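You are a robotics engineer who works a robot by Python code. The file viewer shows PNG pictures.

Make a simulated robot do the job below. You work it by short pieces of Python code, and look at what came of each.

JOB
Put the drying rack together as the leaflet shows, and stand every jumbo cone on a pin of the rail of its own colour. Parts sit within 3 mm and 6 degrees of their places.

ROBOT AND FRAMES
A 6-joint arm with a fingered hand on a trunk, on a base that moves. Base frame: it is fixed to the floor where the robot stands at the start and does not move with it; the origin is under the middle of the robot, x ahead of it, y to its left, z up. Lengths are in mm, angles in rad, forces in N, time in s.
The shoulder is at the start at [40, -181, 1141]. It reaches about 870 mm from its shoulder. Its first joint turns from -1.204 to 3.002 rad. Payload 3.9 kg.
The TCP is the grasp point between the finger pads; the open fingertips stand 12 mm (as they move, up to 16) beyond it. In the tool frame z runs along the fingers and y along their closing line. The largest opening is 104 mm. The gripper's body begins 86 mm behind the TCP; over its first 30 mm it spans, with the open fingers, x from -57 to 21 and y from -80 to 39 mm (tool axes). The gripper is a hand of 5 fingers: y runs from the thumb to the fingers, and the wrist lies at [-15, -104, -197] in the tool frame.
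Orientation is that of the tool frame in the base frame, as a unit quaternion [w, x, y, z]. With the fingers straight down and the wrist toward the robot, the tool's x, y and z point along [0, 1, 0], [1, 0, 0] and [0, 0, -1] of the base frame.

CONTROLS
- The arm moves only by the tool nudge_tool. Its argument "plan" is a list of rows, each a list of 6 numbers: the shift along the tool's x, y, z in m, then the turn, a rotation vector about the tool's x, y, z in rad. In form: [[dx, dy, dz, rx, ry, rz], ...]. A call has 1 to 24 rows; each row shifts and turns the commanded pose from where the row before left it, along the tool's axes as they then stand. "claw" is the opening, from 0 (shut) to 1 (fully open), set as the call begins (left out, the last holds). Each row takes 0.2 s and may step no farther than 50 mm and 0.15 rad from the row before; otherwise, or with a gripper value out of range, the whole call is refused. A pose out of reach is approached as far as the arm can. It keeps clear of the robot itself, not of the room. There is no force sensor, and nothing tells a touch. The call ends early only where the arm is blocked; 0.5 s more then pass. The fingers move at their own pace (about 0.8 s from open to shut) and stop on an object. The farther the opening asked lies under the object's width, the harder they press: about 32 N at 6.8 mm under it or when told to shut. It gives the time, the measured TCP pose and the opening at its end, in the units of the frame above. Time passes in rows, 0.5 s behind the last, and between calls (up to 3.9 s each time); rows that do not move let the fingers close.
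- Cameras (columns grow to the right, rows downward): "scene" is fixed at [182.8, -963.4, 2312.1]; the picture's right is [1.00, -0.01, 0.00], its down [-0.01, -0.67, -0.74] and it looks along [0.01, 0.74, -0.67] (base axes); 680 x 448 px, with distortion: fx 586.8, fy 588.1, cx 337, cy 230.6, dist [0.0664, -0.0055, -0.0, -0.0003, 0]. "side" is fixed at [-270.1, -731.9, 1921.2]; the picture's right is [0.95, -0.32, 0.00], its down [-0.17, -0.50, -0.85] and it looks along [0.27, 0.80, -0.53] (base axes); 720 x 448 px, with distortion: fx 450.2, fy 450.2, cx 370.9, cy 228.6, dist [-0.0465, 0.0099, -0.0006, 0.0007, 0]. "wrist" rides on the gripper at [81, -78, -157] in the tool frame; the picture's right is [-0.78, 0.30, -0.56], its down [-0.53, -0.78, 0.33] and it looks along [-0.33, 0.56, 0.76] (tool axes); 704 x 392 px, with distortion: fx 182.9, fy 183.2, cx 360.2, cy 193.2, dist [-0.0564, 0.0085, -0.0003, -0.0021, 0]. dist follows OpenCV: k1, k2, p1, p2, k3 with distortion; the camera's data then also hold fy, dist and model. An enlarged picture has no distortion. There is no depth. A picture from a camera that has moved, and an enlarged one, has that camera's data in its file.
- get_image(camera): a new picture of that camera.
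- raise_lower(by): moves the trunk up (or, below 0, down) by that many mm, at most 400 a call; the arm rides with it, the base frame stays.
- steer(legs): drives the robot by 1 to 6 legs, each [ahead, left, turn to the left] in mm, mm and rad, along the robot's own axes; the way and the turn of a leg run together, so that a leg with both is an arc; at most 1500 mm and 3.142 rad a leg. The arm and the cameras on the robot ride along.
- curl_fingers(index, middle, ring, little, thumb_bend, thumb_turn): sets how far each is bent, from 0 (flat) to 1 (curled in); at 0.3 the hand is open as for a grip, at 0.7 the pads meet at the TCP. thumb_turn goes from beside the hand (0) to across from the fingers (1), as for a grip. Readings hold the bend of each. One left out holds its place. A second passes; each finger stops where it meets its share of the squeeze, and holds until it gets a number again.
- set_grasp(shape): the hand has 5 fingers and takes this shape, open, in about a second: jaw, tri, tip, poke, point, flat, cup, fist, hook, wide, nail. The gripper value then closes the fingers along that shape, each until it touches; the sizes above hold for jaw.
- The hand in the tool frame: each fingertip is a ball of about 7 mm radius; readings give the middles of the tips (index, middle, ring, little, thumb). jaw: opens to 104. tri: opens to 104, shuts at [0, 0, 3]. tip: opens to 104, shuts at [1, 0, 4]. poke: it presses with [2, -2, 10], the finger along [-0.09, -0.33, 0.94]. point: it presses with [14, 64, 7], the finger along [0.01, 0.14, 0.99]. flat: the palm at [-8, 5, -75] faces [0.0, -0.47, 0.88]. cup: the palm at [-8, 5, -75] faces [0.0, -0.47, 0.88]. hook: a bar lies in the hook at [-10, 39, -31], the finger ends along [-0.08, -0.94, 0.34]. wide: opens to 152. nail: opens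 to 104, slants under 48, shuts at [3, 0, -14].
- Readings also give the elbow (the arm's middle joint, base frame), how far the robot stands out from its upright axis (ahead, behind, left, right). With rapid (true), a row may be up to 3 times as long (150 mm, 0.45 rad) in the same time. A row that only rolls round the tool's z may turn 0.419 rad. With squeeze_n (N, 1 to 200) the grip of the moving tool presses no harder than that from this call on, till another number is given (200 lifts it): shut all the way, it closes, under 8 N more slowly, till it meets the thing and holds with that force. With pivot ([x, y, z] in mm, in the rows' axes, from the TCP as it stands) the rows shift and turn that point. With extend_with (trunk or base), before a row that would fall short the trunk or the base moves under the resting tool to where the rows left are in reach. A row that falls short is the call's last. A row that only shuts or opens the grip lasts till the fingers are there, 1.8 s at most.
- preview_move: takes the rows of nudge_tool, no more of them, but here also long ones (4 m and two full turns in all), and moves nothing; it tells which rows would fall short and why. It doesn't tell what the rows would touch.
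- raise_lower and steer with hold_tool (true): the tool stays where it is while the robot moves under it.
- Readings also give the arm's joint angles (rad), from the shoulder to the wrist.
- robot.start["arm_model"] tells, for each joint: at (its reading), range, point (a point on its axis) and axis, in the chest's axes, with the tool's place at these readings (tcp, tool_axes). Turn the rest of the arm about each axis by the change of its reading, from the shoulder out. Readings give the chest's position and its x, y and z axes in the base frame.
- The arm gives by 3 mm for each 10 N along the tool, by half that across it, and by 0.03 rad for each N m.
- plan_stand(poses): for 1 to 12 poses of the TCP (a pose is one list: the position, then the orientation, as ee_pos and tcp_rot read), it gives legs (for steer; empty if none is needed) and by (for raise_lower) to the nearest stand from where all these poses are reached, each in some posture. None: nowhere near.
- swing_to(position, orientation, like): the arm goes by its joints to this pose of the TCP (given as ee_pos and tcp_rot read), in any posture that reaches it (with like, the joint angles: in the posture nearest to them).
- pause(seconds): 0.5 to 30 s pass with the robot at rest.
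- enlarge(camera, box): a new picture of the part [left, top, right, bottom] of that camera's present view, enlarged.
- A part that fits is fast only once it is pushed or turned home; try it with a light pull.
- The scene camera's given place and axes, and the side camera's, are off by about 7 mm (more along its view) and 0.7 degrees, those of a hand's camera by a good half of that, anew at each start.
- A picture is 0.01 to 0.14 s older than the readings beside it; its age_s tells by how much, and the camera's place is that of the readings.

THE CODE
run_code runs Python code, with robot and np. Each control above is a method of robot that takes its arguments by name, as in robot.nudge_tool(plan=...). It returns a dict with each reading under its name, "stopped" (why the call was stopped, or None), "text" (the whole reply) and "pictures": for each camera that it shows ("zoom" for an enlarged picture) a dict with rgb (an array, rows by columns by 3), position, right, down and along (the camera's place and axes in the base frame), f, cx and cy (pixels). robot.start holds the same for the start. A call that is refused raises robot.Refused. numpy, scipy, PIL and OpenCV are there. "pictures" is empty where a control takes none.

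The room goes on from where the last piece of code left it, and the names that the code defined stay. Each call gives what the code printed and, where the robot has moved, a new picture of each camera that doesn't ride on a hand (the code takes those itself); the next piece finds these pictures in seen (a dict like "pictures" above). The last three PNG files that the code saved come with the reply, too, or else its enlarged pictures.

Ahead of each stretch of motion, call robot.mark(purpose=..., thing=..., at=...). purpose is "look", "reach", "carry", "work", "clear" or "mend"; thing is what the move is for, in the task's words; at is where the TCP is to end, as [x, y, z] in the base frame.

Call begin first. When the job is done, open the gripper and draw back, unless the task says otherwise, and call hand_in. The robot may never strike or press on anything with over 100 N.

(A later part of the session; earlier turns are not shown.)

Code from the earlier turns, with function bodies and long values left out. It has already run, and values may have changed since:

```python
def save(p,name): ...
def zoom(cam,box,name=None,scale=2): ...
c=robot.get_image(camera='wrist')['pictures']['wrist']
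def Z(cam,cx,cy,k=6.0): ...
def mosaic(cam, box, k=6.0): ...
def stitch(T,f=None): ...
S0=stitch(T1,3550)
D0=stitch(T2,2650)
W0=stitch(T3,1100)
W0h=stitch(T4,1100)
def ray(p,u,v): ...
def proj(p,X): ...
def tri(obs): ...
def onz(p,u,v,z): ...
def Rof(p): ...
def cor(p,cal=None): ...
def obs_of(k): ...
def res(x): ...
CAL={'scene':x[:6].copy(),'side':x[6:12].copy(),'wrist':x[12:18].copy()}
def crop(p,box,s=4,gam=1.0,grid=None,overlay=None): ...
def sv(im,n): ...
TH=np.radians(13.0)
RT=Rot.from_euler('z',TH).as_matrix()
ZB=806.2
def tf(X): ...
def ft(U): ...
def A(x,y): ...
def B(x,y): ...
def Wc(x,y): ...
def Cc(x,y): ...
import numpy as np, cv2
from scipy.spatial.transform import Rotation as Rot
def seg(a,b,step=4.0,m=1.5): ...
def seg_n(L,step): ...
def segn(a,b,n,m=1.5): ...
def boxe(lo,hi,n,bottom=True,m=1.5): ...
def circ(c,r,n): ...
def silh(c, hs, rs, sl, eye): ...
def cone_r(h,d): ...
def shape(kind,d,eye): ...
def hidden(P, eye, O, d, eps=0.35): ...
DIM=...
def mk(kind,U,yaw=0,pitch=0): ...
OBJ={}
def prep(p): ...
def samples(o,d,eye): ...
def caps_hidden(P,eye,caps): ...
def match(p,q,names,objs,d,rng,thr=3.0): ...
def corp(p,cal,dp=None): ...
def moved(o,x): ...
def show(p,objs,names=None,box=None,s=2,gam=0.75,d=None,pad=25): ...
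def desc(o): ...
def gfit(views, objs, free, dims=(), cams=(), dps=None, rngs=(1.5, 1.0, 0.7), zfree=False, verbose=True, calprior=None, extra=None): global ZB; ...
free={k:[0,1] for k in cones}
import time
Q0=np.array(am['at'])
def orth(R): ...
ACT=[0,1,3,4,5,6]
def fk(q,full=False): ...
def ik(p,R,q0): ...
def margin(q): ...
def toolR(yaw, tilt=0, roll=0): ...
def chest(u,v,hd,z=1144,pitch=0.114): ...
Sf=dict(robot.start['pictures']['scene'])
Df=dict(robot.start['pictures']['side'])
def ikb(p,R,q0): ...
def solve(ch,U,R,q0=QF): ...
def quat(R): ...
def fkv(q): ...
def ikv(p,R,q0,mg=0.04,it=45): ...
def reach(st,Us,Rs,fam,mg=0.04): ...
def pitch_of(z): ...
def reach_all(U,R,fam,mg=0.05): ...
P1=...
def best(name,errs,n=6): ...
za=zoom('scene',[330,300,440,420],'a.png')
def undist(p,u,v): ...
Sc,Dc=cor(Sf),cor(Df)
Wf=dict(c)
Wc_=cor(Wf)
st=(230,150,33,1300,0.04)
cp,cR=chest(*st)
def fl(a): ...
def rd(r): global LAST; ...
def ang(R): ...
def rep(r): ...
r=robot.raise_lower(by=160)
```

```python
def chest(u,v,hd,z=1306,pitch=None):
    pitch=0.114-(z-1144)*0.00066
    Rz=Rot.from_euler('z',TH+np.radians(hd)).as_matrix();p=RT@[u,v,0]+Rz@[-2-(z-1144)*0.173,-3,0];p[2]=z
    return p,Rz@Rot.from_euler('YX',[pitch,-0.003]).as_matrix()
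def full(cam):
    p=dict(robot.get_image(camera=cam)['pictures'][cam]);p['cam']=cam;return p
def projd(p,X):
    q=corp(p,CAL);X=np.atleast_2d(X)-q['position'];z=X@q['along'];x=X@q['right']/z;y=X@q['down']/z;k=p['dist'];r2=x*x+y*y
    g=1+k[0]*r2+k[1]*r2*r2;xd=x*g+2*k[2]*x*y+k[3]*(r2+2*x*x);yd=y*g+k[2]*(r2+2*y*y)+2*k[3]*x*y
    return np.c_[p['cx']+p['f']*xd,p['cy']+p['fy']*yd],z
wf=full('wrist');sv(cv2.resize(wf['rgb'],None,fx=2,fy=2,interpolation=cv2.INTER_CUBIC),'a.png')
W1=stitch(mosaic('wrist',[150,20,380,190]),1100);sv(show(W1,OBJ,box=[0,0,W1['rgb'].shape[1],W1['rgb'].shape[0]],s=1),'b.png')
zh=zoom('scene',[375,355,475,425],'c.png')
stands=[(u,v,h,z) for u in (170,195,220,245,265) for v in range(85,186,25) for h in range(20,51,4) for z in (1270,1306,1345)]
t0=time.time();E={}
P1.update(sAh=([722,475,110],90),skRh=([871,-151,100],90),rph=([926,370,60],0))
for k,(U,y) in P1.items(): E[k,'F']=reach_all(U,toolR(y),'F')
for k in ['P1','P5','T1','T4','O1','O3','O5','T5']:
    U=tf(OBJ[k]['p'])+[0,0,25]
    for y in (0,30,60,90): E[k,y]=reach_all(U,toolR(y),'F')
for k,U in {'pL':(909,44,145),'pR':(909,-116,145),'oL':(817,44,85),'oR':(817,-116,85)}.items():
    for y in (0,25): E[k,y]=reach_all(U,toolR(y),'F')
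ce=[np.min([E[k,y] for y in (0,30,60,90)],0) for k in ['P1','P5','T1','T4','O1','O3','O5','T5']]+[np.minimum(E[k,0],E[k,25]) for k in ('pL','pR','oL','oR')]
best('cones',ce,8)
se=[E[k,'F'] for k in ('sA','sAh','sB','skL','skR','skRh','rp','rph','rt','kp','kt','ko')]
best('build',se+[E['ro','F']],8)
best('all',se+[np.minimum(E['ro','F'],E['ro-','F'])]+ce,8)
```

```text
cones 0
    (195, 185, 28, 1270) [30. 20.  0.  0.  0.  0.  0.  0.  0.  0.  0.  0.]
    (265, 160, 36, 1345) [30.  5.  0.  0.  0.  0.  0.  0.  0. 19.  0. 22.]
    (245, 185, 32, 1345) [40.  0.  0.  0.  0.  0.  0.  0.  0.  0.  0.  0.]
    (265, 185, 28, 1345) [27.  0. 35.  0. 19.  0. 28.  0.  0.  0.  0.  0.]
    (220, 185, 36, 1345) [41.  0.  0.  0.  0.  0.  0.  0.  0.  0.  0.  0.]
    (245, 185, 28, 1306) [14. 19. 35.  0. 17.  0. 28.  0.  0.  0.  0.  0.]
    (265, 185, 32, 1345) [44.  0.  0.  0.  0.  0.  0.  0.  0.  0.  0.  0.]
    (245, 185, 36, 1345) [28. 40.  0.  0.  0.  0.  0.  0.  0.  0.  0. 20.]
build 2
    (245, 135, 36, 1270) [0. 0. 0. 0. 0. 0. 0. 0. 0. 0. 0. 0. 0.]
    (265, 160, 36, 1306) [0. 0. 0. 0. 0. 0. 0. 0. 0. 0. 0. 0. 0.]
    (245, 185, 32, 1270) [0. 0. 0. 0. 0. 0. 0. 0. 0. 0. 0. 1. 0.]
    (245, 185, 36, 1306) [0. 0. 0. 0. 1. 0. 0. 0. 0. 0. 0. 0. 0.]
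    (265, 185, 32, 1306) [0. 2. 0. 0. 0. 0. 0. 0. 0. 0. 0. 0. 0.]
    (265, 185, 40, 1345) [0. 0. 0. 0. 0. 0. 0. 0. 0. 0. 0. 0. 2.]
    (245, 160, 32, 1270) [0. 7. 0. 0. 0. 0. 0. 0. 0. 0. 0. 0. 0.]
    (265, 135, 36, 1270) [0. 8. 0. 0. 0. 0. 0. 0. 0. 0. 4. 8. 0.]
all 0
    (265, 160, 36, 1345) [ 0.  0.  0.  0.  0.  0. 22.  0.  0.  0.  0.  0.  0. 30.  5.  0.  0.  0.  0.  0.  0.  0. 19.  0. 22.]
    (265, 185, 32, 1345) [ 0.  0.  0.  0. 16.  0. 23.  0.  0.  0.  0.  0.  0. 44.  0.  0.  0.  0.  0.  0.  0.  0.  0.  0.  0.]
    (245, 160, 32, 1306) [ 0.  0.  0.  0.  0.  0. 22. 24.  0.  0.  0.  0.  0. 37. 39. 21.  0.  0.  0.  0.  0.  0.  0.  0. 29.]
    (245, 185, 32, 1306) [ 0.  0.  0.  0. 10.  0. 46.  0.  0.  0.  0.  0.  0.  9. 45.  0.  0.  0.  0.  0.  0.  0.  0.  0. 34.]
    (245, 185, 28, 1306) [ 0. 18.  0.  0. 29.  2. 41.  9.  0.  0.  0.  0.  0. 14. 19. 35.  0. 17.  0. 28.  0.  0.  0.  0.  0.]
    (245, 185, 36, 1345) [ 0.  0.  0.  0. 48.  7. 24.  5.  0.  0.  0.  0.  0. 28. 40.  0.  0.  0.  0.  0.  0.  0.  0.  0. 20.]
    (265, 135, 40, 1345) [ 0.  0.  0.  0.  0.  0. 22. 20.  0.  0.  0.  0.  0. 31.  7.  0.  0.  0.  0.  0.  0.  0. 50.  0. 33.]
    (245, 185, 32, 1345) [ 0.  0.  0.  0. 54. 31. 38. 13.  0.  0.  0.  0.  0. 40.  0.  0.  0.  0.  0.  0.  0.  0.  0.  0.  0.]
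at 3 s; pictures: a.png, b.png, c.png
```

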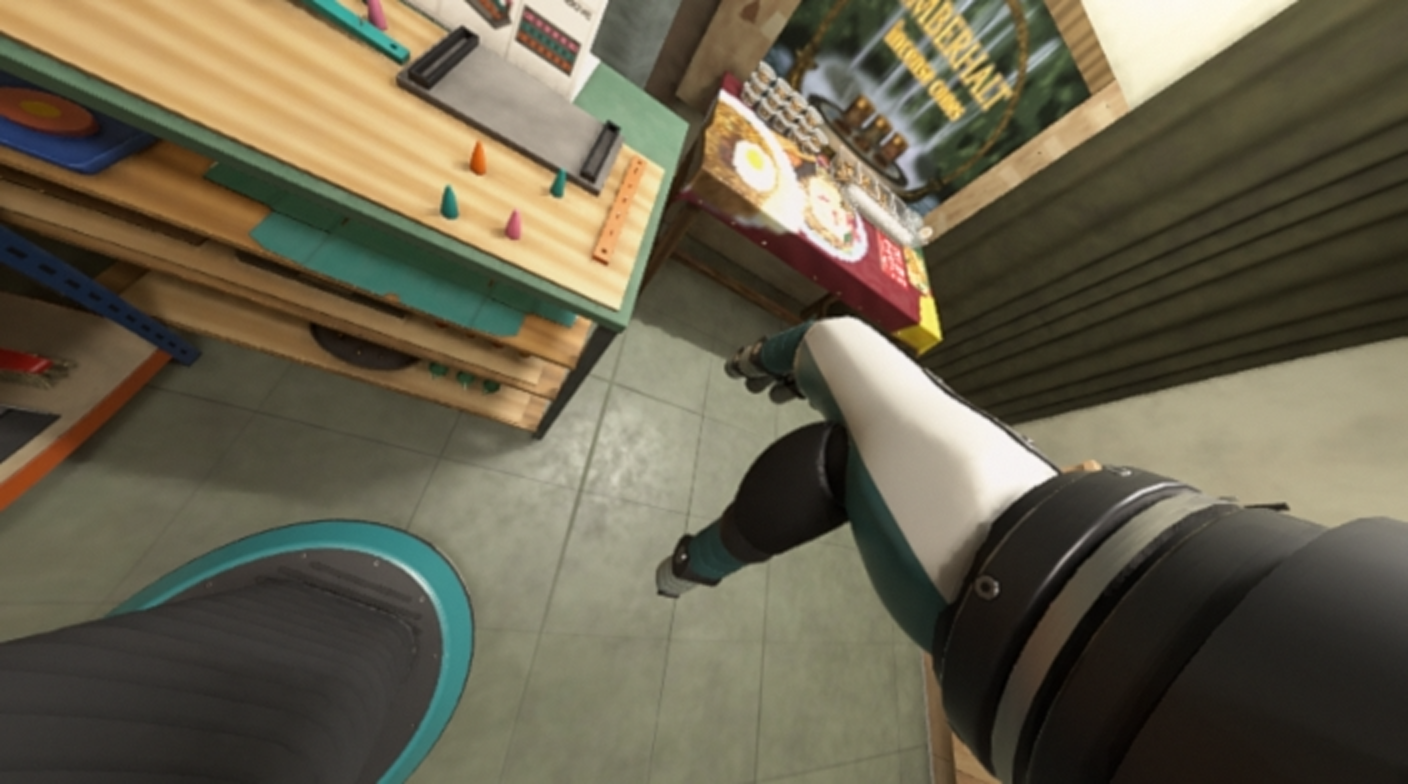

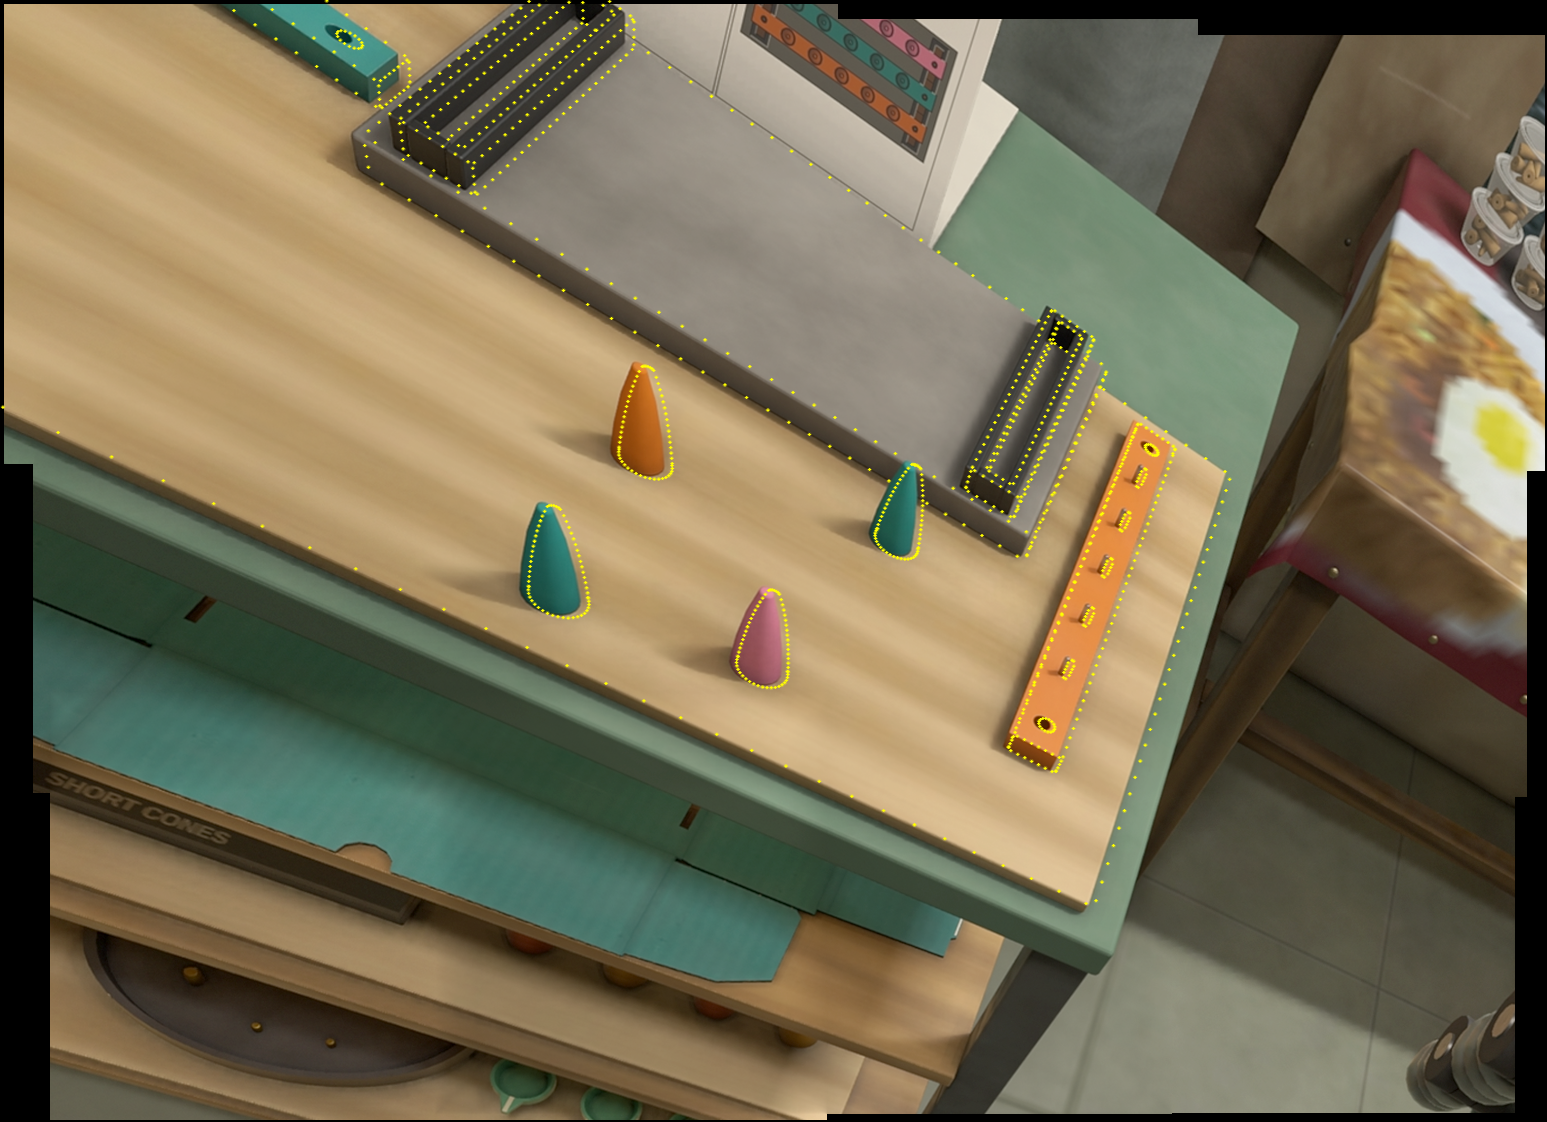

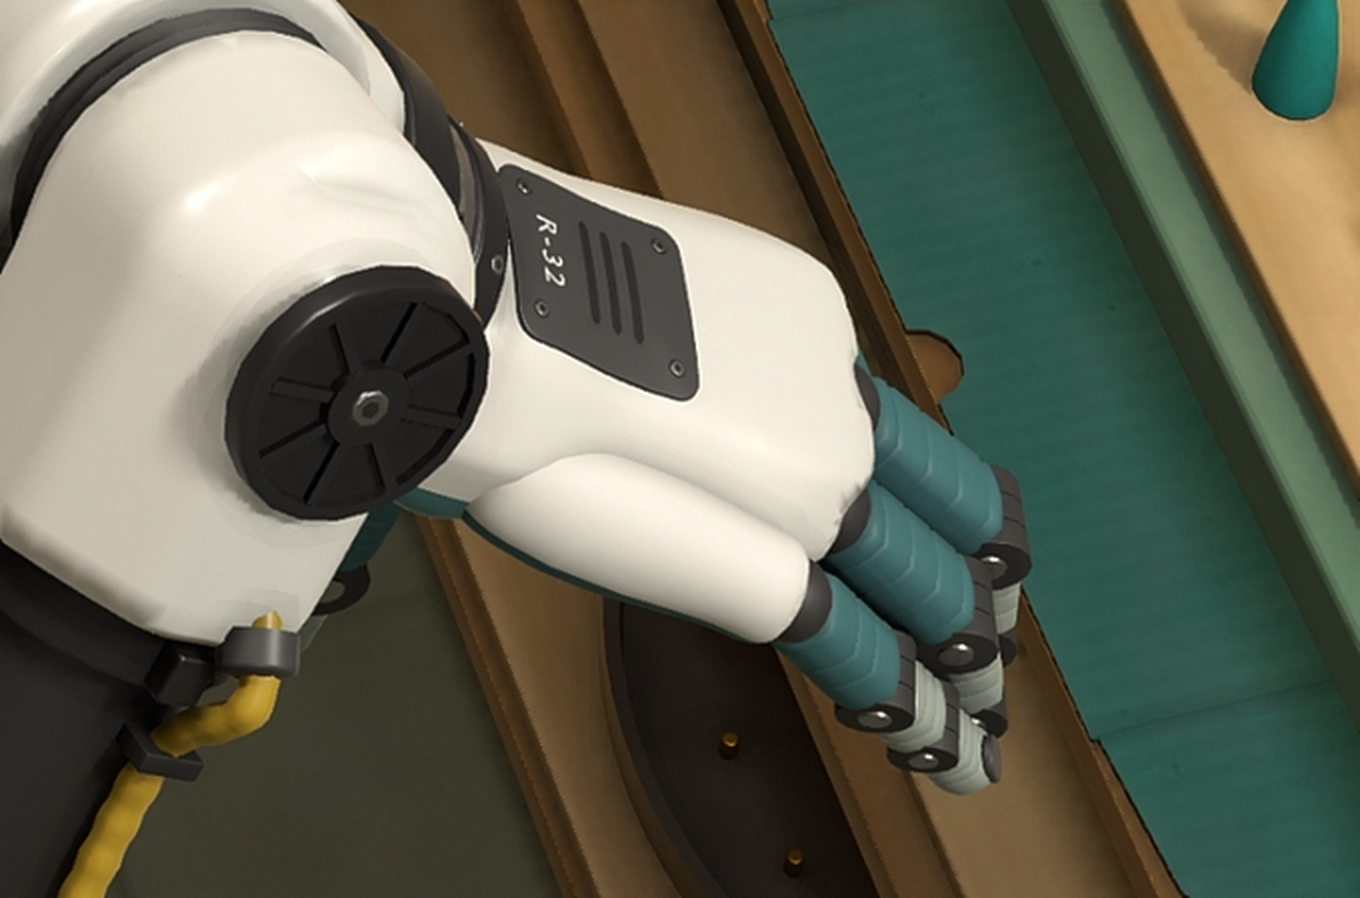

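```python
DPS=np.array([0.4,0.4,0.4,0.0015,0.0015,0.0015])
tmp=dict(OBJ)
gfit([(W1,None)],tmp,{},dps={0:np.array([5,5,5,.01,.01,.01])},rngs=(6,4,2,1,0.7))
VIEWS=[(S0,None),(D0,None),(W0,None),(W1,None)]
free0=dict(free)
gfit(VIEWS,OBJ,free0,dims=list(DIM),cams=['scene','side','wrist'],dps={2:DPS,3:DPS},zfree=True,rngs=(1.0,0.7,0.7))
```

```text
dp 0 [0.35, -0.05, 1.71] [-0.052, 0.102, 0.106]
n 1082 med 0.64 inl 0.87
P1 [858.26, 481.91, 0.0, 0.0, 0.0, 0.0] sd [2.49, 2.41] 
P2 [838.25, 402.11, 0.0, 0.0, 0.0, 0.0] sd [2.41, 2.29] 
P3 [690.71, 308.89, 0.0, 0.0, 0.0, 0.0] sd [2.17, 2.1] 
P4 [875.91, 169.37, 0.0, 0.0, 0.0, 0.0] sd [2.34, 2.07] 
P5 [642.51, -99.05, 0.0, 0.0, 0.0, 0.0] sd [1.96, 1.84] 
T1 [626.87, 385.03, 0.0, 0.0, 0.0, 0.0] sd [2.16, 2.16] 
T2 [755.21, 351.16, 0.0, 0.0, 0.0, 0.0] sd [2.27, 2.18] 
T3 [909.44, 194.14, 0.0, 0.0, 0.0, 0.0] sd [2.4, 2.11] 
T4 [629.32, -28.48, 0.0, 0.0, 0.0, 0.0] sd [1.96, 1.84] 
T5 [750.85, -120.75, 0.0, 0.0, 0.0, 0.0] sd [2.08, 1.9] 
O1 [668.88, 427.71, 0.0, 0.0, 0.0, 0.0] sd [2.23, 2.24] 
O2 [703.76, 436.44, 0.0, 0.0, 0.0, 0.0] sd [2.27, 2.26] 
O3 [637.24, 319.55, 0.0, 0.0, 0.0, 0.0] sd [2.12, 2.09] 
O4 [718.58, -24.54, 0.0, 0.0, 0.0, 0.0] sd [2.06, 1.88] 
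O5 [769.27, 517.9, 0.0, 0.0, 0.0, 0.0] sd [2.46, 2.45] 
ro [794.63, -212.55, 0.0, 0.03, 0.0, 0.0] sd [2.14, 1.95, 0.09] 
rp [928.19, 371.77, 12.38, 90.08, 0.0, 0.0] sd [2.52, 2.31, 0.29, 0.1] 
rt [836.62, 246.49, 11.57, 90.12, -5.03, -0.0] sd [2.32, 2.11, 0.21, 0.07, 0.11] 
sA [714.78, 477.61, 0.0, 0.1, -0.0, -0.3] sd [2.32, 2.36, 0.31, 0.25] 
sB [714.86, 387.87, 0.0, 0.12, -0.0, -0.17] sd [2.25, 2.23, 0.28, 0.23] 
base [864.78, -35.75, 0.0, 0.06, 0.0, 0.0] sd [2.26, 1.97, 0.09] 
board [774.63, 138.0, 0.0, 0.06, 0.0, 0.0] sd [2.18, 1.99, 0.09] 
hA [715.21, 479.05, 0.0, 0.02, 0.0, 0.0] sd [2.32, 2.34, 0.18] 
hB [715.26, 388.95, 0.0, 0.07, 0.0, 0.0] sd [2.26, 2.22, 0.17] 
b1 [869.87, 258.69, 0.0, 0.0, 0.0, 0.0] sd [6.95, 2.14] 
b2 [867.0, 418.55, 0.0, 0.0, 0.0, 0.0] sd [15.0, 2.33] 
{'cH': 45.06, 'cR': 9.79, 'cr': 2.27, 'cb': 1.24, 'cb2': -0.37, 'rL': 259.43, 'rW': 23.7, 'rH': 11.51, 'span': 229.72, 'hr': 3.87, 'pp': 39.97, 'pH': 10.81, 'pr': 1.41, 'sp': 46.17, 'sT': 10.53, 'sL': 137.61, 'sH': 30.82, 'sS': 29.68, 'dH': 15.48, 'dr': 3.0, 'bW': 157.27, 'bL': 277.49, 'bH': 16.62, 'kL': 150.04, 'kW': 24.55, 'kl': 138.97, 'kw': 13.37, 'kH': 12.9, 'wW': 348.9, 'wL': 798.38, 'oL': 150.25, 'oW': 25.34, 'oH': 12.7, 'tL': 138.56, 'tW': 9.81, 'tH': 11.04}
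scene [-1.22, -4.64, -1.03] [-0.022, 0.382, 0.386] [2.46, 2.3, 3.85, 0.03, 0.08, 0.06]
side [0.27, 0.07, -4.48] [-0.058, -0.169, -0.038] [2.35, 2.28, 3.27, 0.03, 0.08, 0.05]
wrist [-0.1, 0.59, 3.1] [0.054, -0.641, 0.16] [1.91, 1.77, 2.41, 0.08, 0.07, 0.09]
dp 2 [-0.17, 0.18, -0.43] [0.034, -0.115, -0.035]
dp 3 [0.17, -0.16, 0.46] [-0.028, 0.044, 0.053]
ZB 805.3 [2.86]
n 7369 med 0.34 inl 0.94
at 3 s; pictures: none, as the robot has not moved
```

```python
def legs_to(u,v,hd,cur):
    w=(RT@[u,v,0])[:2];h=TH+np.radians(hd);d=w-np.array(cur[:2]);c,s=np.cos(h),np.sin(h)
    return [[0,0,float(h-cur[2])],[float(c*d[0]+s*d[1]),float(-s*d[0]+c*d[1]),0]]
lg=legs_to(258,168,34.5,LAST['robot x, y, heading']);print(lg)
r=robot.steer(legs=lg);rep(r);b=r['robot x, y, heading'];print(tf([b[0],b[1],0]),np.degrees(b[2]-TH))
wf=full('wrist');sv(cv2.resize(wf['rgb'],None,fx=2,fy=2,interpolation=cv2.INTER_CUBIC),'a.png')
```

```text
[[0, 0, 0.8300313946973065], [306.0366073538901, -5.48011485351671, 0]]
t 7.9 U [685.93 229.17 292.4 ] yaw/tilt/roll [35.31 -0.25  0.03] w 103.5 stop None
  q [0.431, 0.663, 0.0, 2.327, -2.44, 1.951, -2.672] chest [192.3, 202.4, 1305.4] [0.6656, 0.7463, -0.0081] base [209.9, 223.3, 0.843]
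[ 254.75  170.36 -805.3 ] 35.300342129528396
at 8 s; pictures: scene, side, a.png
```

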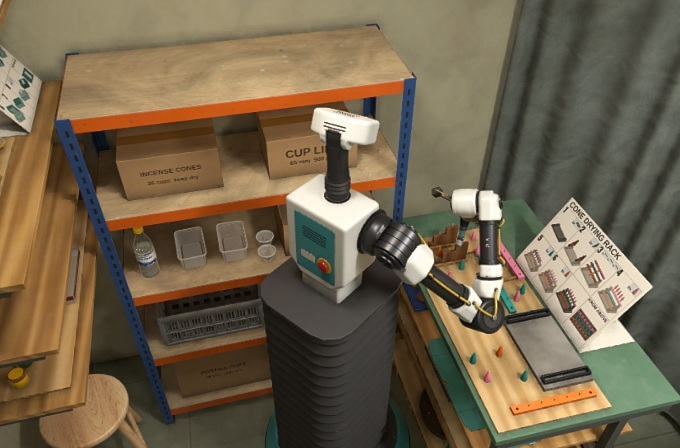

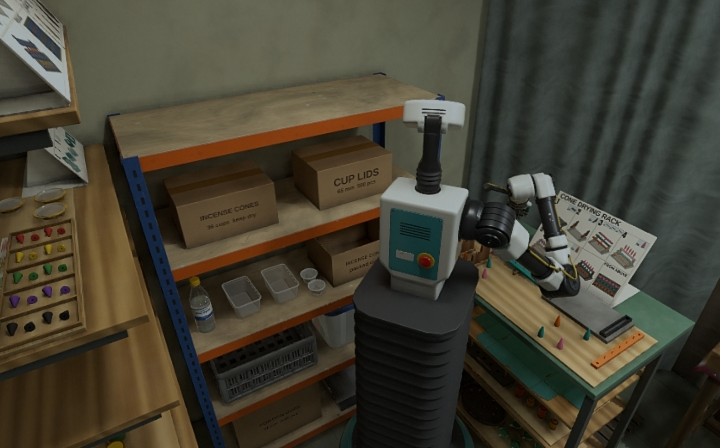

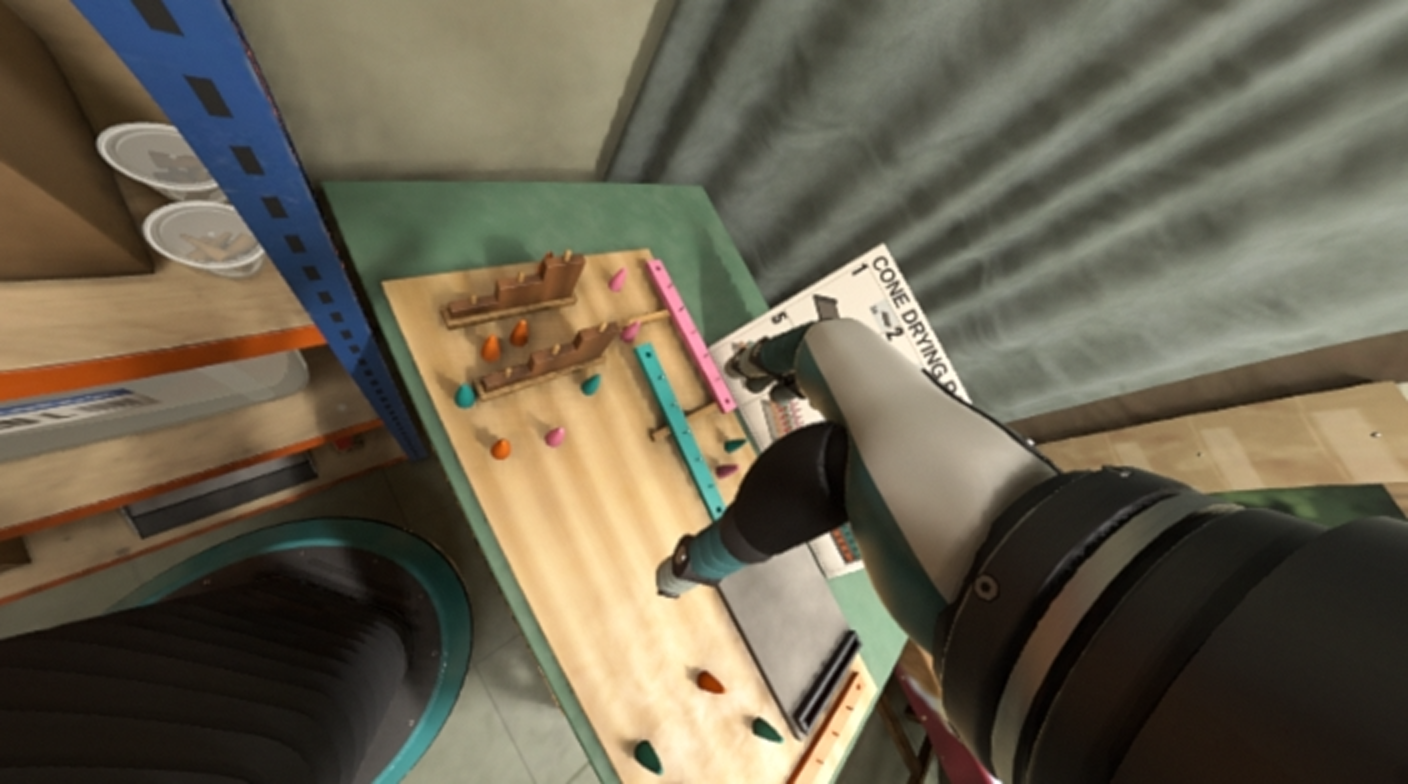

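```python
BODY=np.array([(805,322),(850,310),(930,362),(1060,462),(1130,460),(1230,492),(1408,512),(1408,784),(935,784),(928,650),(868,600),(838,520),(832,420),(793,385)])/2.
OPEN1=np.array([(720,365),(745,335),(810,315),(830,420),(790,408),(745,398)])/2.;OPEN2=np.array([(835,415),(790,428),(745,465),(725,508),(675,535),(650,575),(660,603),(725,588),(790,552),(850,530)])/2.
def dense(poly,n=8):
    return np.vstack([a+(b-a)*np.linspace(0,1,n,endpoint=False)[:,None] for a,b in zip(poly,np.roll(poly,-1,0))])
def wmask(p,polys):
    m=np.ones(p['rgb'].shape[:2],np.uint8)
    for poly in polys:
        uv=np.array([undist(Wf,*x) for x in dense(poly)]);uv=(uv-[Wf['cx'],Wf['cy']])/Wf['f']*p['f']+[p['cx'],p['cy']]
        cv2.fillPoly(m,[np.round(uv).astype(np.int32)],0)
    p['mask']=m
W2=stitch(mosaic('wrist',[185,115,440,392]),1100);wmask(W2,[BODY,OPEN1,OPEN2]);print(W2['rgb'].shape)
tmp=dict(OBJ)
gfit([(W2,None)],tmp,{},dps={0:np.array([5,5,5,.01,.01,.01])},rngs=(6,4,3,2,1,0.7))
sv(show(W2,OBJ,box=[0,0,W2['rgb'].shape[1],W2['rgb'].shape[0]],s=0.9),'a.png')
VIEWS.append((W2,None))
gfit(VIEWS,OBJ,free0,dims=list(DIM),cams=['scene','side','wrist'],dps={2:DPS,3:DPS,4:DPS},zfree=True,rngs=(1.0,0.7,0.7))
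```

```text
(1800, 1733, 3)
dp 0 [0.46, -0.19, -0.68] [0.066, 0.008, -0.128]
n 2400 med 0.74 inl 0.89
P1 [858.15, 481.71, 0.0, 0.0, 0.0, 0.0] sd [1.8, 1.19] 
P2 [838.08, 401.89, 0.0, 0.0, 0.0, 0.0] sd [1.75, 1.14] 
P3 [690.53, 308.78, 0.0, 0.0, 0.0, 0.0] sd [1.49, 0.99] 
P4 [875.5, 169.27, 0.0, 0.0, 0.0, 0.0] sd [1.82, 1.2] 
P5 [642.0, -98.98, 0.0, 0.0, 0.0, 0.0] sd [1.47, 1.25] 
T1 [626.65, 384.78, 0.0, 0.0, 0.0, 0.0] sd [1.38, 0.94] 
T2 [754.92, 350.92, 0.0, 0.0, 0.0, 0.0] sd [1.6, 1.05] 
T3 [909.11, 194.11, 0.0, 0.0, 0.0, 0.0] sd [1.88, 1.22] 
T4 [628.83, -28.44, 0.0, 0.0, 0.0, 0.0] sd [1.43, 1.15] 
T5 [750.23, -120.7, 0.0, 0.0, 0.0, 0.0] sd [1.66, 1.35] 
O1 [668.71, 427.44, 0.0, 0.0, 0.0, 0.0] sd [1.46, 0.99] 
O2 [703.59, 436.13, 0.0, 0.0, 0.0, 0.0] sd [1.52, 1.03] 
O3 [636.99, 319.33, 0.0, 0.0, 0.0, 0.0] sd [1.4, 0.95] 
O4 [718.01, -24.55, 0.0, 0.0, 0.0, 0.0] sd [1.57, 1.21] 
O5 [769.33, 517.75, 0.0, 0.0, 0.0, 0.0] sd [1.65, 1.14] 
ro [793.84, -212.5, 0.0, 0.01, 0.0, 0.0] sd [1.76, 1.49, 0.07] 
rp [927.96, 371.59, 12.14, 90.03, 0.0, 0.0] sd [1.92, 1.21, 0.17, 0.07] 
rt [836.21, 246.27, 11.46, 90.09, -5.03, -0.0] sd [1.74, 1.13, 0.14, 0.06, 0.08] 
sA [714.77, 477.64, 0.0, 0.05, -0.0, -0.09] sd [1.54, 1.07, 0.2, 0.15] 
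sB [714.81, 387.81, 0.0, 0.0, -0.0, -0.11] sd [1.53, 1.03, 0.17, 0.13] 
base [864.11, -35.82, 0.0, 0.04, 0.0, 0.0] sd [1.83, 1.34, 0.07] 
board [774.2, 138.05, 0.0, 0.01, 0.0, 0.0] sd [1.64, 1.13, 0.06] 
hA [714.85, 478.18, 0.0, 0.07, 0.0, 0.0] sd [1.55, 1.06, 0.11] 
hB [714.81, 388.23, 0.0, 0.04, 0.0, 0.0] sd [1.54, 1.02, 0.1] 
b1 [869.45, 258.32, 0.0, 0.0, 0.0, 0.0] sd [6.84, 1.15] 
b2 [867.0, 418.1, 0.0, 0.0, 0.0, 0.0] sd [15.0, 1.18] 
{'cH': 44.95, 'cR': 9.79, 'cr': 2.29, 'cb': 1.21, 'cb2': -0.36, 'rL': 259.23, 'rW': 23.68, 'rH': 11.56, 'span': 229.57, 'hr': 3.86, 'pp': 39.94, 'pH': 10.71, 'pr': 1.41, 'sp': 46.03, 'sT': 10.63, 'sL': 137.36, 'sH': 30.51, 'sS': 29.78, 'dH': 15.39, 'dr': 2.96, 'bW': 157.37, 'bL': 277.45, 'bH': 16.51, 'kL': 149.9, 'kW': 24.5, 'kl': 138.97, 'kw': 13.39, 'kH': 12.97, 'wW': 348.63, 'wL': 797.62, 'oL': 150.27, 'oW': 24.87, 'oH': 12.88, 'tL': 138.78, 'tW': 9.74, 'tH': 11.1}
scene [-2.63, -4.04, 0.39] [-0.003, 0.425, 0.396] [1.78, 2.0, 3.24, 0.02, 0.05, 0.05]
side [-0.09, 0.33, -3.49] [-0.045, -0.148, -0.023] [1.49, 2.12, 2.49, 0.02, 0.06, 0.04]
wrist [0.03, 0.54, 2.36] [0.047, -0.627, 0.13] [1.49, 1.11, 2.23, 0.06, 0.06, 0.07]
dp 2 [-0.25, 0.28, -0.36] [0.014, -0.121, -0.005]
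dp 3 [0.07, -0.18, 0.62] [-0.056, 0.031, 0.086]
dp 4 [0.18, -0.09, -0.23] [0.047, 0.021, -0.067]
ZB 805.79 [2.76]
n 9788 med 0.4 inl 0.93
at 8 s; pictures: a.png
```

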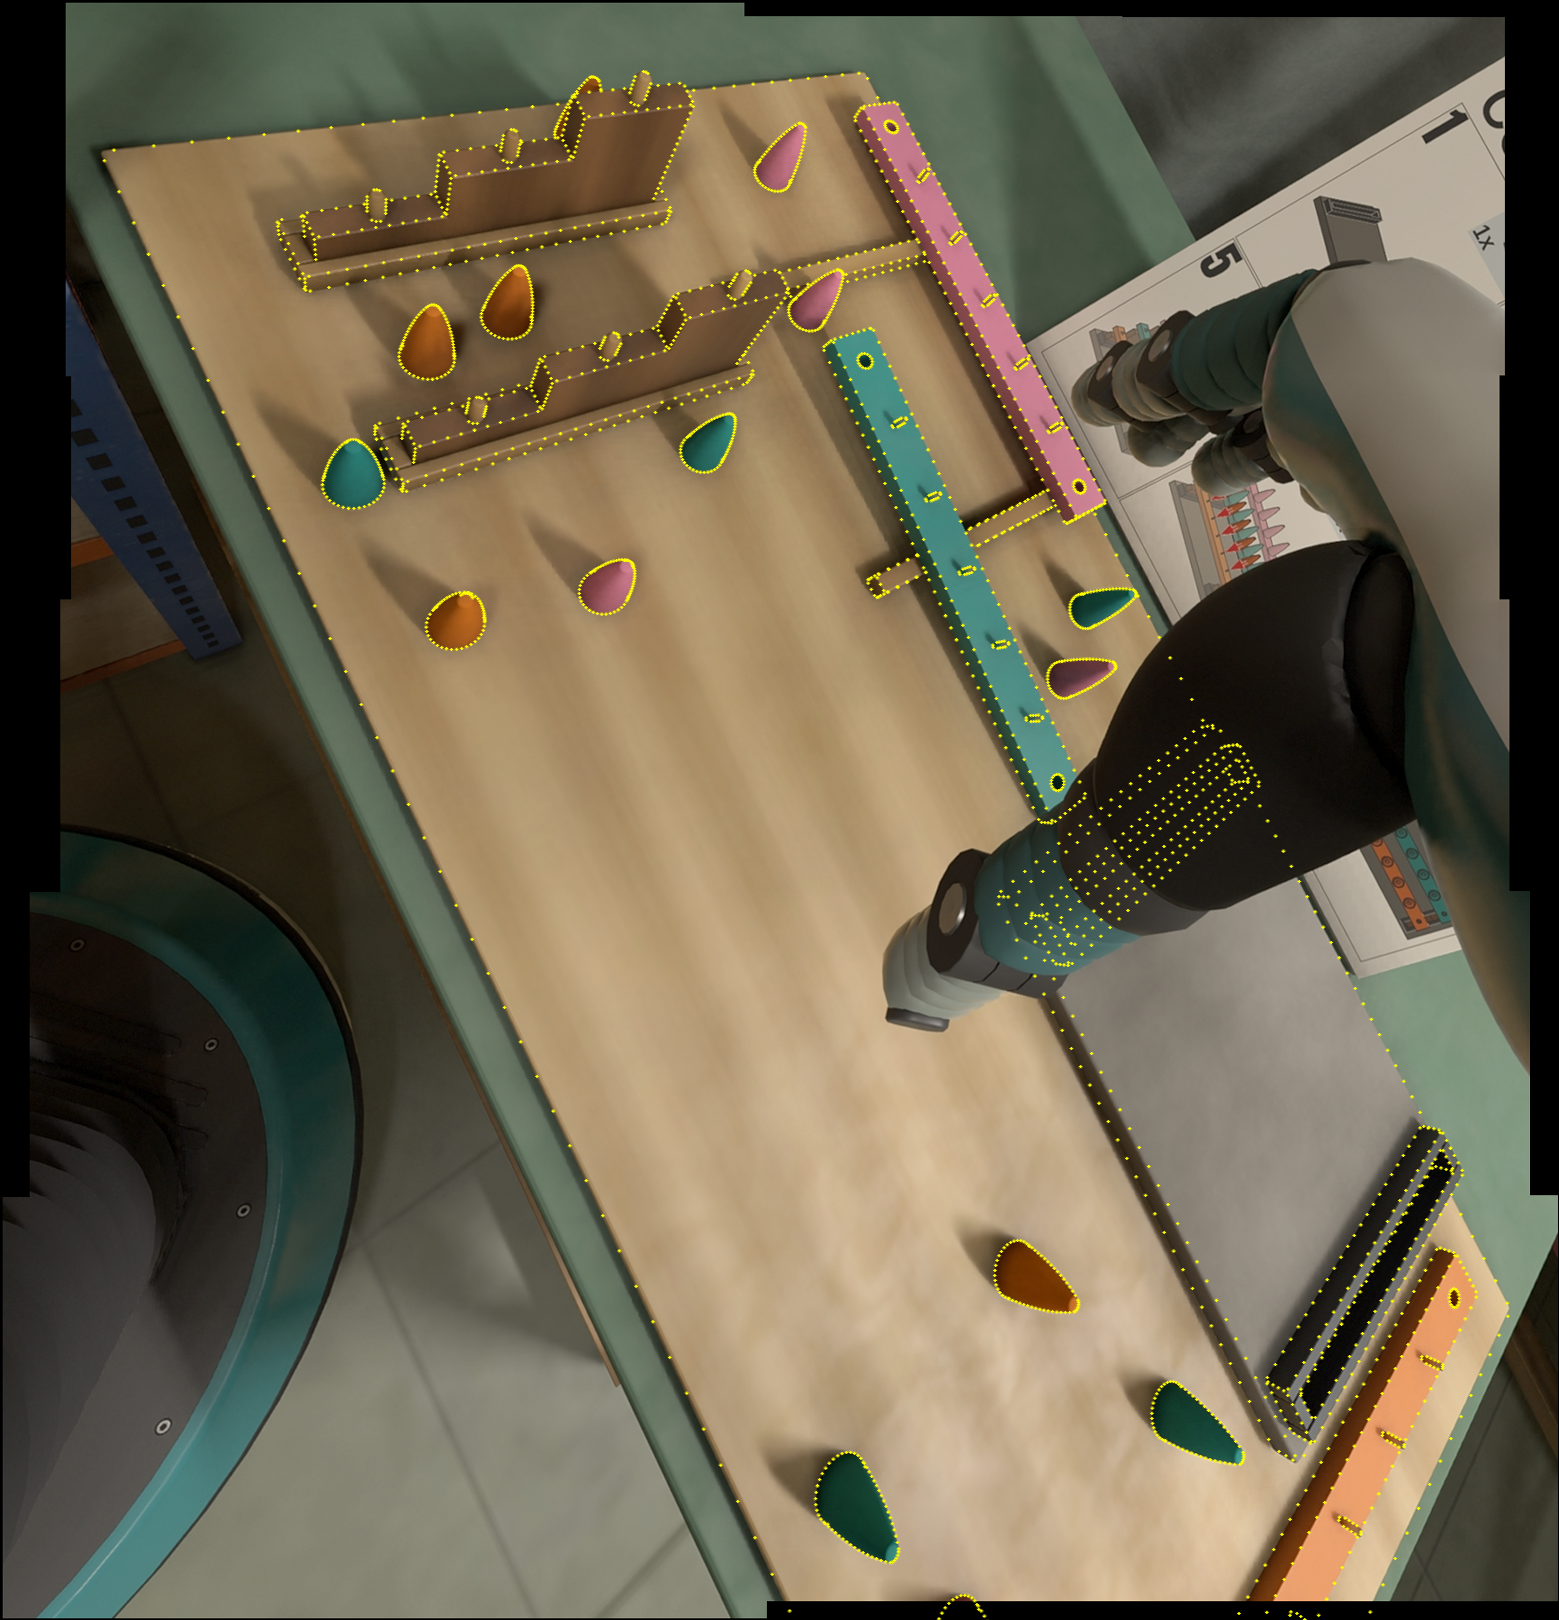

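```python
p0,R0_=rd(robot.start); 
def cam_in_tool(p,pos,R): return R.T@(p['position']-pos), R.T@Rof(p)
a,b=cam_in_tool(W0,p0,R0_);print(a,b.round(4))
p2,R2=rd(r);a2,b2=cam_in_tool(W2,p2,R2);print(a2,b2.round(4))
CT,CR=(a+a2)/2,orth((b+b2)/2)
def toolcam(p):
    q=dict(p);q['position']=CT.copy();q['right'],q['down'],q['along']=CR.T;q.pop('dp',None);return q
def ballpts(q,c,rad,n=48):
    d=c-q['position'];L=np.linalg.norm(d);d=d/L;e1=np.cross(d,[0,0,1.]);e1/=np.linalg.norm(e1);e2=np.cross(d,e1);t=np.arange(n)*2*np.pi/n
    k=rad/L;return c-d*rad*k+rad*np.sqrt(1-k*k)*(np.cos(t)[:,None]*e1+np.sin(t)[:,None]*e2)
H0=toolcam(W0h);q=corp(H0,CAL);tips=np.array(robot.start['fingertips'])
ov=[(proj(q,ballpts(q,t,7)),(255,255,0)) for t in tips]
sv(np.hstack([crop(H0,[310,170,560,370],4,0.6,20,ov),crop(H0,[100,770,250,970],4,0.6,20,ov)]),'a.png')
```

```text
[  80.51  -76.53 -156.98] [[-0.78 -0.53 -0.33]
 [ 0.29 -0.78  0.56]
 [-0.56  0.33  0.76]]
[  80.81  -76.49 -156.63] [[-0.78 -0.53 -0.33]
 [ 0.3  -0.78  0.56]
 [-0.56  0.33  0.76]]
at 8 s; pictures: a.png
```

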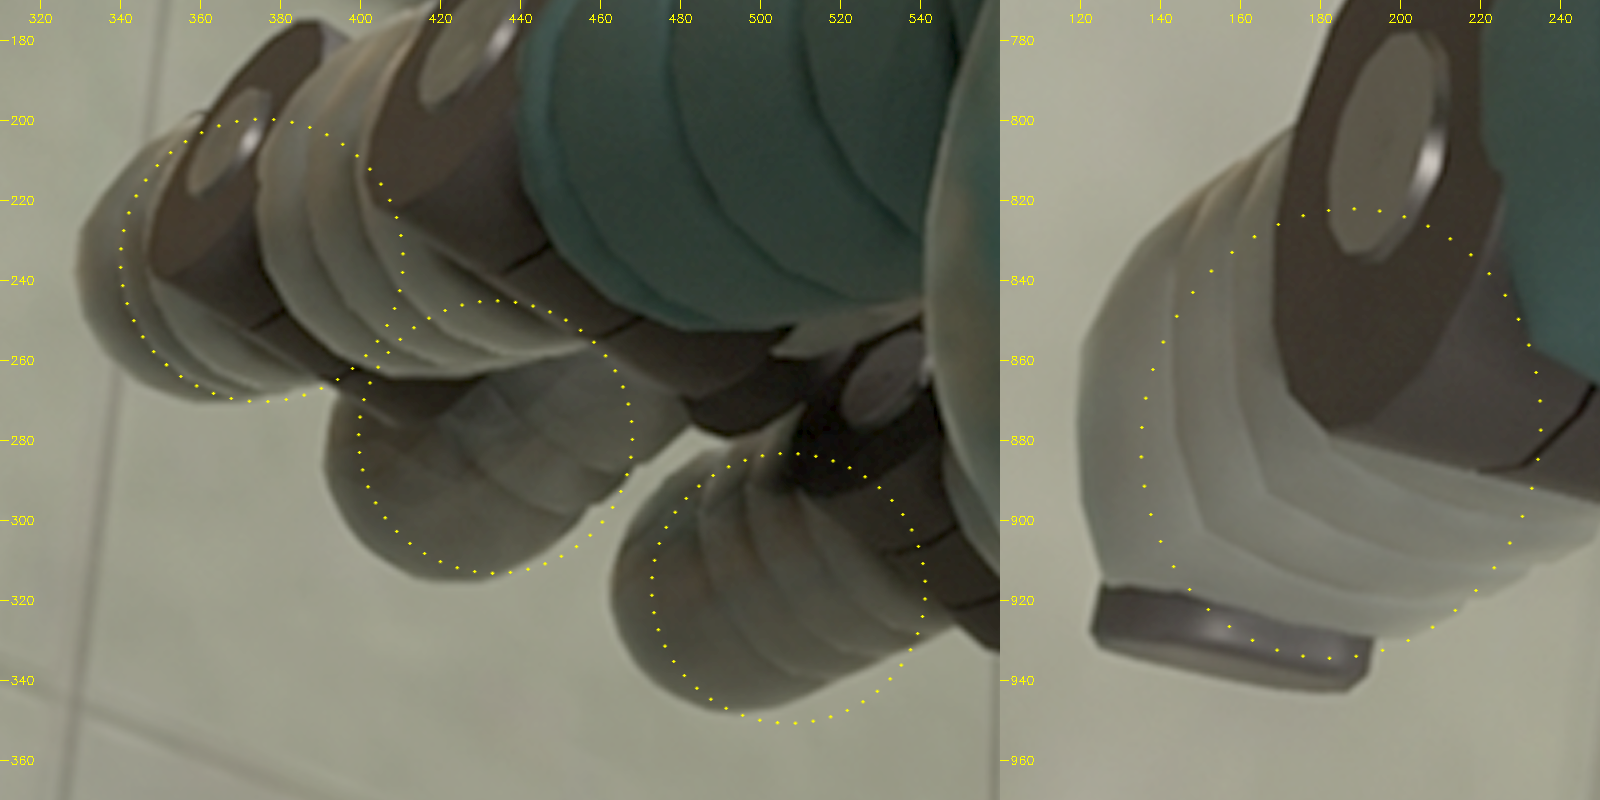

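```python
TIPOBS=[(H0,tips[0],(364.5,235.5),2.5),(H0,tips[1],(425.5,281),2.5),(H0,tips[2],(496.5,314.5),2.5),(H0,tips[4],(172,875),5)]
def extra(d,cal,ob,dp):
    r=[(proj(corp(p,cal),X)-uv)/s for p,X,uv,s in TIPOBS]
    r.append(np.array([d['span']-230,(d['pp']-40)*4,(d['sp']-46)*2])/0.3)
    return np.concatenate(r)
def calib(rngs=(0.7,0.7),verbose=True,fr=None):
    dps={i:DPS for i,v in enumerate(VIEWS) if v[0]['cam']=='wrist'}
    return gfit(VIEWS,OBJ,fr or free0,dims=list(DIM),cams=['scene','side','wrist'],dps=dps,zfree=True,rngs=rngs,extra=extra,verbose=verbose)
calib()
print(extra(DIM,CAL,OBJ,None))
b=LAST['robot x, y, heading'];bu=tf([b[0],b[1],0]);ST=(bu[0],bu[1],np.degrees(b[2]-TH),1305.4)
for k,(U,y) in P1.items():
    q,e,_=reach(ST,[U],[toolR(y)],'F',0.01);print(k,q[0],e.round(1))
for U in [(723,388,150),(723,388,130),(723,360,170)]:
    q,e,_=reach(ST,[U],[toolR(90)],'F',0.01);print(U,q[0],e.round(1))
```

```text
P1 [859.6, 481.06, 0.0, 0.0, 0.0, 0.0] sd [0.87, 0.62] 
P2 [839.45, 401.13, 0.0, 0.0, 0.0, 0.0] sd [0.83, 0.58] 
P3 [691.61, 308.0, 0.0, 0.0, 0.0, 0.0] sd [0.72, 0.49] 
P4 [876.75, 168.14, 0.0, 0.0, 0.0, 0.0] sd [0.81, 0.55] 
P5 [642.69, -100.33, 0.0, 0.0, 0.0, 0.0] sd [0.67, 0.51] 
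T1 [627.69, 384.16, 0.0, 0.0, 0.0, 0.0] sd [0.71, 0.49] 
T2 [756.13, 350.15, 0.0, 0.0, 0.0, 0.0] sd [0.77, 0.52] 
T3 [910.42, 192.99, 0.0, 0.0, 0.0, 0.0] sd [0.84, 0.57] 
T4 [629.56, -29.68, 0.0, 0.0, 0.0, 0.0] sd [0.65, 0.49] 
T5 [751.07, -122.17, 0.0, 0.0, 0.0, 0.0] sd [0.73, 0.55] 
O1 [669.83, 426.84, 0.0, 0.0, 0.0, 0.0] sd [0.74, 0.52] 
O2 [704.78, 435.53, 0.0, 0.0, 0.0, 0.0] sd [0.76, 0.54] 
O3 [638.0, 318.61, 0.0, 0.0, 0.0, 0.0] sd [0.69, 0.48] 
O4 [718.88, -25.85, 0.0, 0.0, 0.0, 0.0] sd [0.7, 0.51] 
O5 [770.69, 517.23, 0.0, 0.0, 0.0, 0.0] sd [0.84, 0.62] 
ro [794.67, -214.14, 0.0, -0.04, 0.0, 0.0] sd [0.77, 0.6, 0.05] 
rp [929.43, 370.72, 12.16, 89.98, 0.0, 0.0] sd [0.88, 0.61, 0.17, 0.05] 
rt [837.46, 245.29, 11.47, 90.05, -5.03, -0.0] sd [0.79, 0.53, 0.14, 0.06, 0.06] 
sA [716.0, 477.1, 0.0, -0.01, -0.0, -0.06] sd [0.78, 0.6, 0.2, 0.14] 
sB [715.96, 387.14, 0.0, -0.07, -0.0, -0.09] sd [0.75, 0.55, 0.17, 0.12] 
base [865.18, -37.25, 0.0, -0.01, 0.0, 0.0] sd [0.8, 0.57, 0.05] 
board [775.27, 136.95, 0.0, -0.03, 0.0, 0.0] sd [0.74, 0.52, 0.04] 
hA [716.1, 477.63, 0.0, 0.03, 0.0, 0.0] sd [0.79, 0.56, 0.1] 
hB [715.98, 387.54, 0.0, -0.01, 0.0, 0.0] sd [0.76, 0.53, 0.09] 
b1 [870.41, 257.34, 0.0, 0.0, 0.0, 0.0] sd [6.74, 0.55] 
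b2 [867.0, 417.34, 0.0, 0.0, 0.0, 0.0] sd [15.0, 0.6] 
{'cH': 45.02, 'cR': 9.81, 'cr': 2.29, 'cb': 1.21, 'cb2': -0.36, 'rL': 259.61, 'rW': 23.72, 'rH': 11.57, 'span': 229.91, 'hr': 3.87, 'pp': 40.0, 'pH': 10.73, 'pr': 1.41, 'sp': 46.05, 'sT': 10.64, 'sL': 137.52, 'sH': 30.53, 'sS': 29.86, 'dH': 15.42, 'dr': 2.96, 'bW': 157.6, 'bL': 277.89, 'bH': 16.54, 'kL': 150.12, 'kW': 24.54, 'kl': 139.13, 'kw': 13.41, 'kH': 12.99, 'wW': 349.16, 'wL': 798.81, 'oL': 150.51, 'oW': 24.9, 'oH': 12.9, 'tL': 138.31, 'tW': 9.78, 'tH': 11.11}
scene [-3.08, -4.81, -3.41] [-0.003, 0.458, 0.424] [1.24, 1.08, 1.29, 0.02, 0.04, 0.03]
side [-0.5, -0.81, -6.41] [-0.044, -0.111, -0.0] [1.11, 0.95, 1.03, 0.02, 0.04, 0.03]
wrist [1.86, 0.43, 1.78] [0.02, -0.608, 0.161] [0.32, 0.31, 0.9, 0.05, 0.05, 0.06]
dp 2 [-0.29, 0.27, -0.27] [0.01, -0.126, -0.009]
dp 3 [0.08, -0.21, 0.6] [-0.052, 0.027, 0.091]
dp 4 [0.17, -0.08, -0.3] [0.05, 0.016, -0.066]
ZB 806.67 [0.97]
n 9786 med 0.41 inl 0.93
[ 0.42 -0.1  -0.55 -0.73  0.28  0.93  0.21  0.02 -0.3   0.01  0.32]
sA [ 0.54 -0.27  1.24  0.26 -1.36 -0.86] [0.]
sB [ 0.37 -0.13  1.55  0.39 -1.51 -0.88] [0.]
skL [ 0.3   0.75  1.35  1.3  -1.41 -1.11] [0.]
skR [ 0.32  1.05  0.77  1.63 -1.51 -1.7 ] [0.]
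ro [-0.09  1.13  0.81  1.98 -1.35 -1.89] [0.]
ro- [-0.28  0.88  1.51  0.37 -1.62  2.21] [0.]
rp [ 0.85 -0.09  0.43 -0.61 -0.84  0.98] [0.]
rt [ 0.26 -0.03  1.44 -0.42 -1.17  0.68] [0.]
kp [-0.17  1.04  1.75  0.52 -1.05  0.93] [0.]
kt [-0.41  1.1   1.86  0.41 -0.95  1.16] [0.]
ko [-0.57  1.08  1.93  0.25 -0.9   1.31] [0.]
sAh [ 0.57 -0.29  1.38  0.23 -1.52 -0.81] [0.]
skRh [ 0.21  1.14  0.91  1.76 -1.49 -1.61] [0.]
rph [ 0.8  -0.1   0.66 -0.54 -0.99  0.86] [0.]
(723, 388, 150) [ 0.46 -0.16  1.74  0.37 -1.77 -0.76] [0.]
(723, 388, 130) [ 0.44 -0.15  1.71  0.37 -1.72 -0.78] [0.]
(723, 360, 170) [ 0.45 -0.09  1.85  0.45 -1.85 -0.71] [0.]
at 8 s; pictures: none, as the robot has not moved
```

```python
U=(724,365,175);q,e,_=reach(ST,[U],[toolR(90)],'F',0.01);like=np.zeros(7);like[ACT]=q[0];print(like,e)
robot.mark(purpose='reach',thing='side of the rack',at=fl(ft([724,387,50])))
try:
    r=robot.swing_to(position=fl(ft(U)),orientation=quat(toolR(90)),like=fl(like));rep(r)
except robot.Refused as ex: print('refused',ex)
```

```text
[ 0.46 -0.1   0.    1.84  0.43 -1.85 -0.71] [0.]
t 18.0 U [723.65 365.89 175.53] yaw/tilt/roll [89.74  0.01  0.11] w 103.8 stop None
  q [0.461, -0.101, 0.0, 1.852, 0.431, -1.866, -0.703] chest [190.6, 202.5, 1306.5] [0.6657, 0.7462, -0.0082] base [209.9, 223.3, 0.843]
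at 18 s; pictures: scene, side
```

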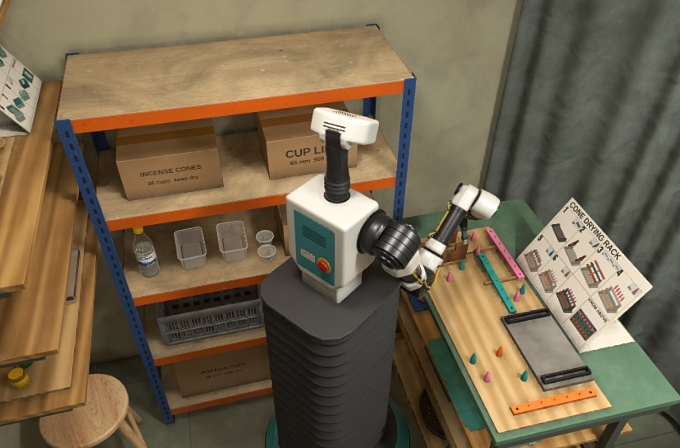

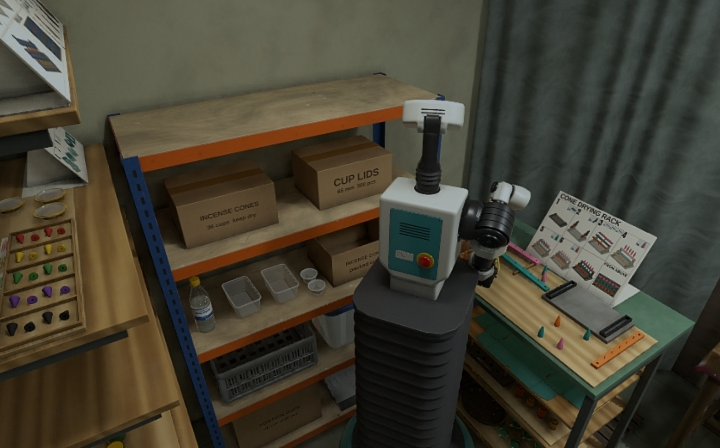

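```python
def wview(names,objs=None,pad=8,polys=None,pts=None):
    objs=objs or OBJ;wf=full('wrist');P=[samples(objs[k],DIM,wf['position'])[0] for k in names]
    if pts is not None: P.append(np.atleast_2d(pts))
    uv,z=projd(wf,np.vstack(P));uv=uv[z>10]
    box=[max(0,uv[:,0].min()-pad),max(0,uv[:,1].min()-pad),min(704,uv[:,0].max()+pad),min(392,uv[:,1].max()+pad)]
    p=stitch(mosaic('wrist',box),1100);wmask(p,[BODY]+(polys or []));p['full']=wf;return p
def whole(p,objs=None,names=None,maxw=1400):
    H,W=p['rgb'].shape[:2];return show(p,objs or OBJ,names,box=[0,0,W,H],s=min(2,maxw/max(W,H)))
W3=wview(['sA','sB','T1','O3','P1','P2'],polys=[OPEN1,OPEN2]);print(W3['rgb'].shape)
gfit([(W3,None)],dict(OBJ),{},dps={0:np.array([5,5,5,.01,.01,.01])},rngs=(3,2,1,0.7))
sv(whole(W3),'a.png');sv(cv2.resize(W3['full']['rgb'],None,fx=2,fy=2,interpolation=cv2.INTER_CUBIC),'b.png')
```

```text
(665, 1082, 3)
dp 0 [-0.97, -0.15, 0.95] [0.058, 0.067, 0.022]
n 901 med 0.5 inl 0.9
at 18 s; pictures: a.png, b.png
```

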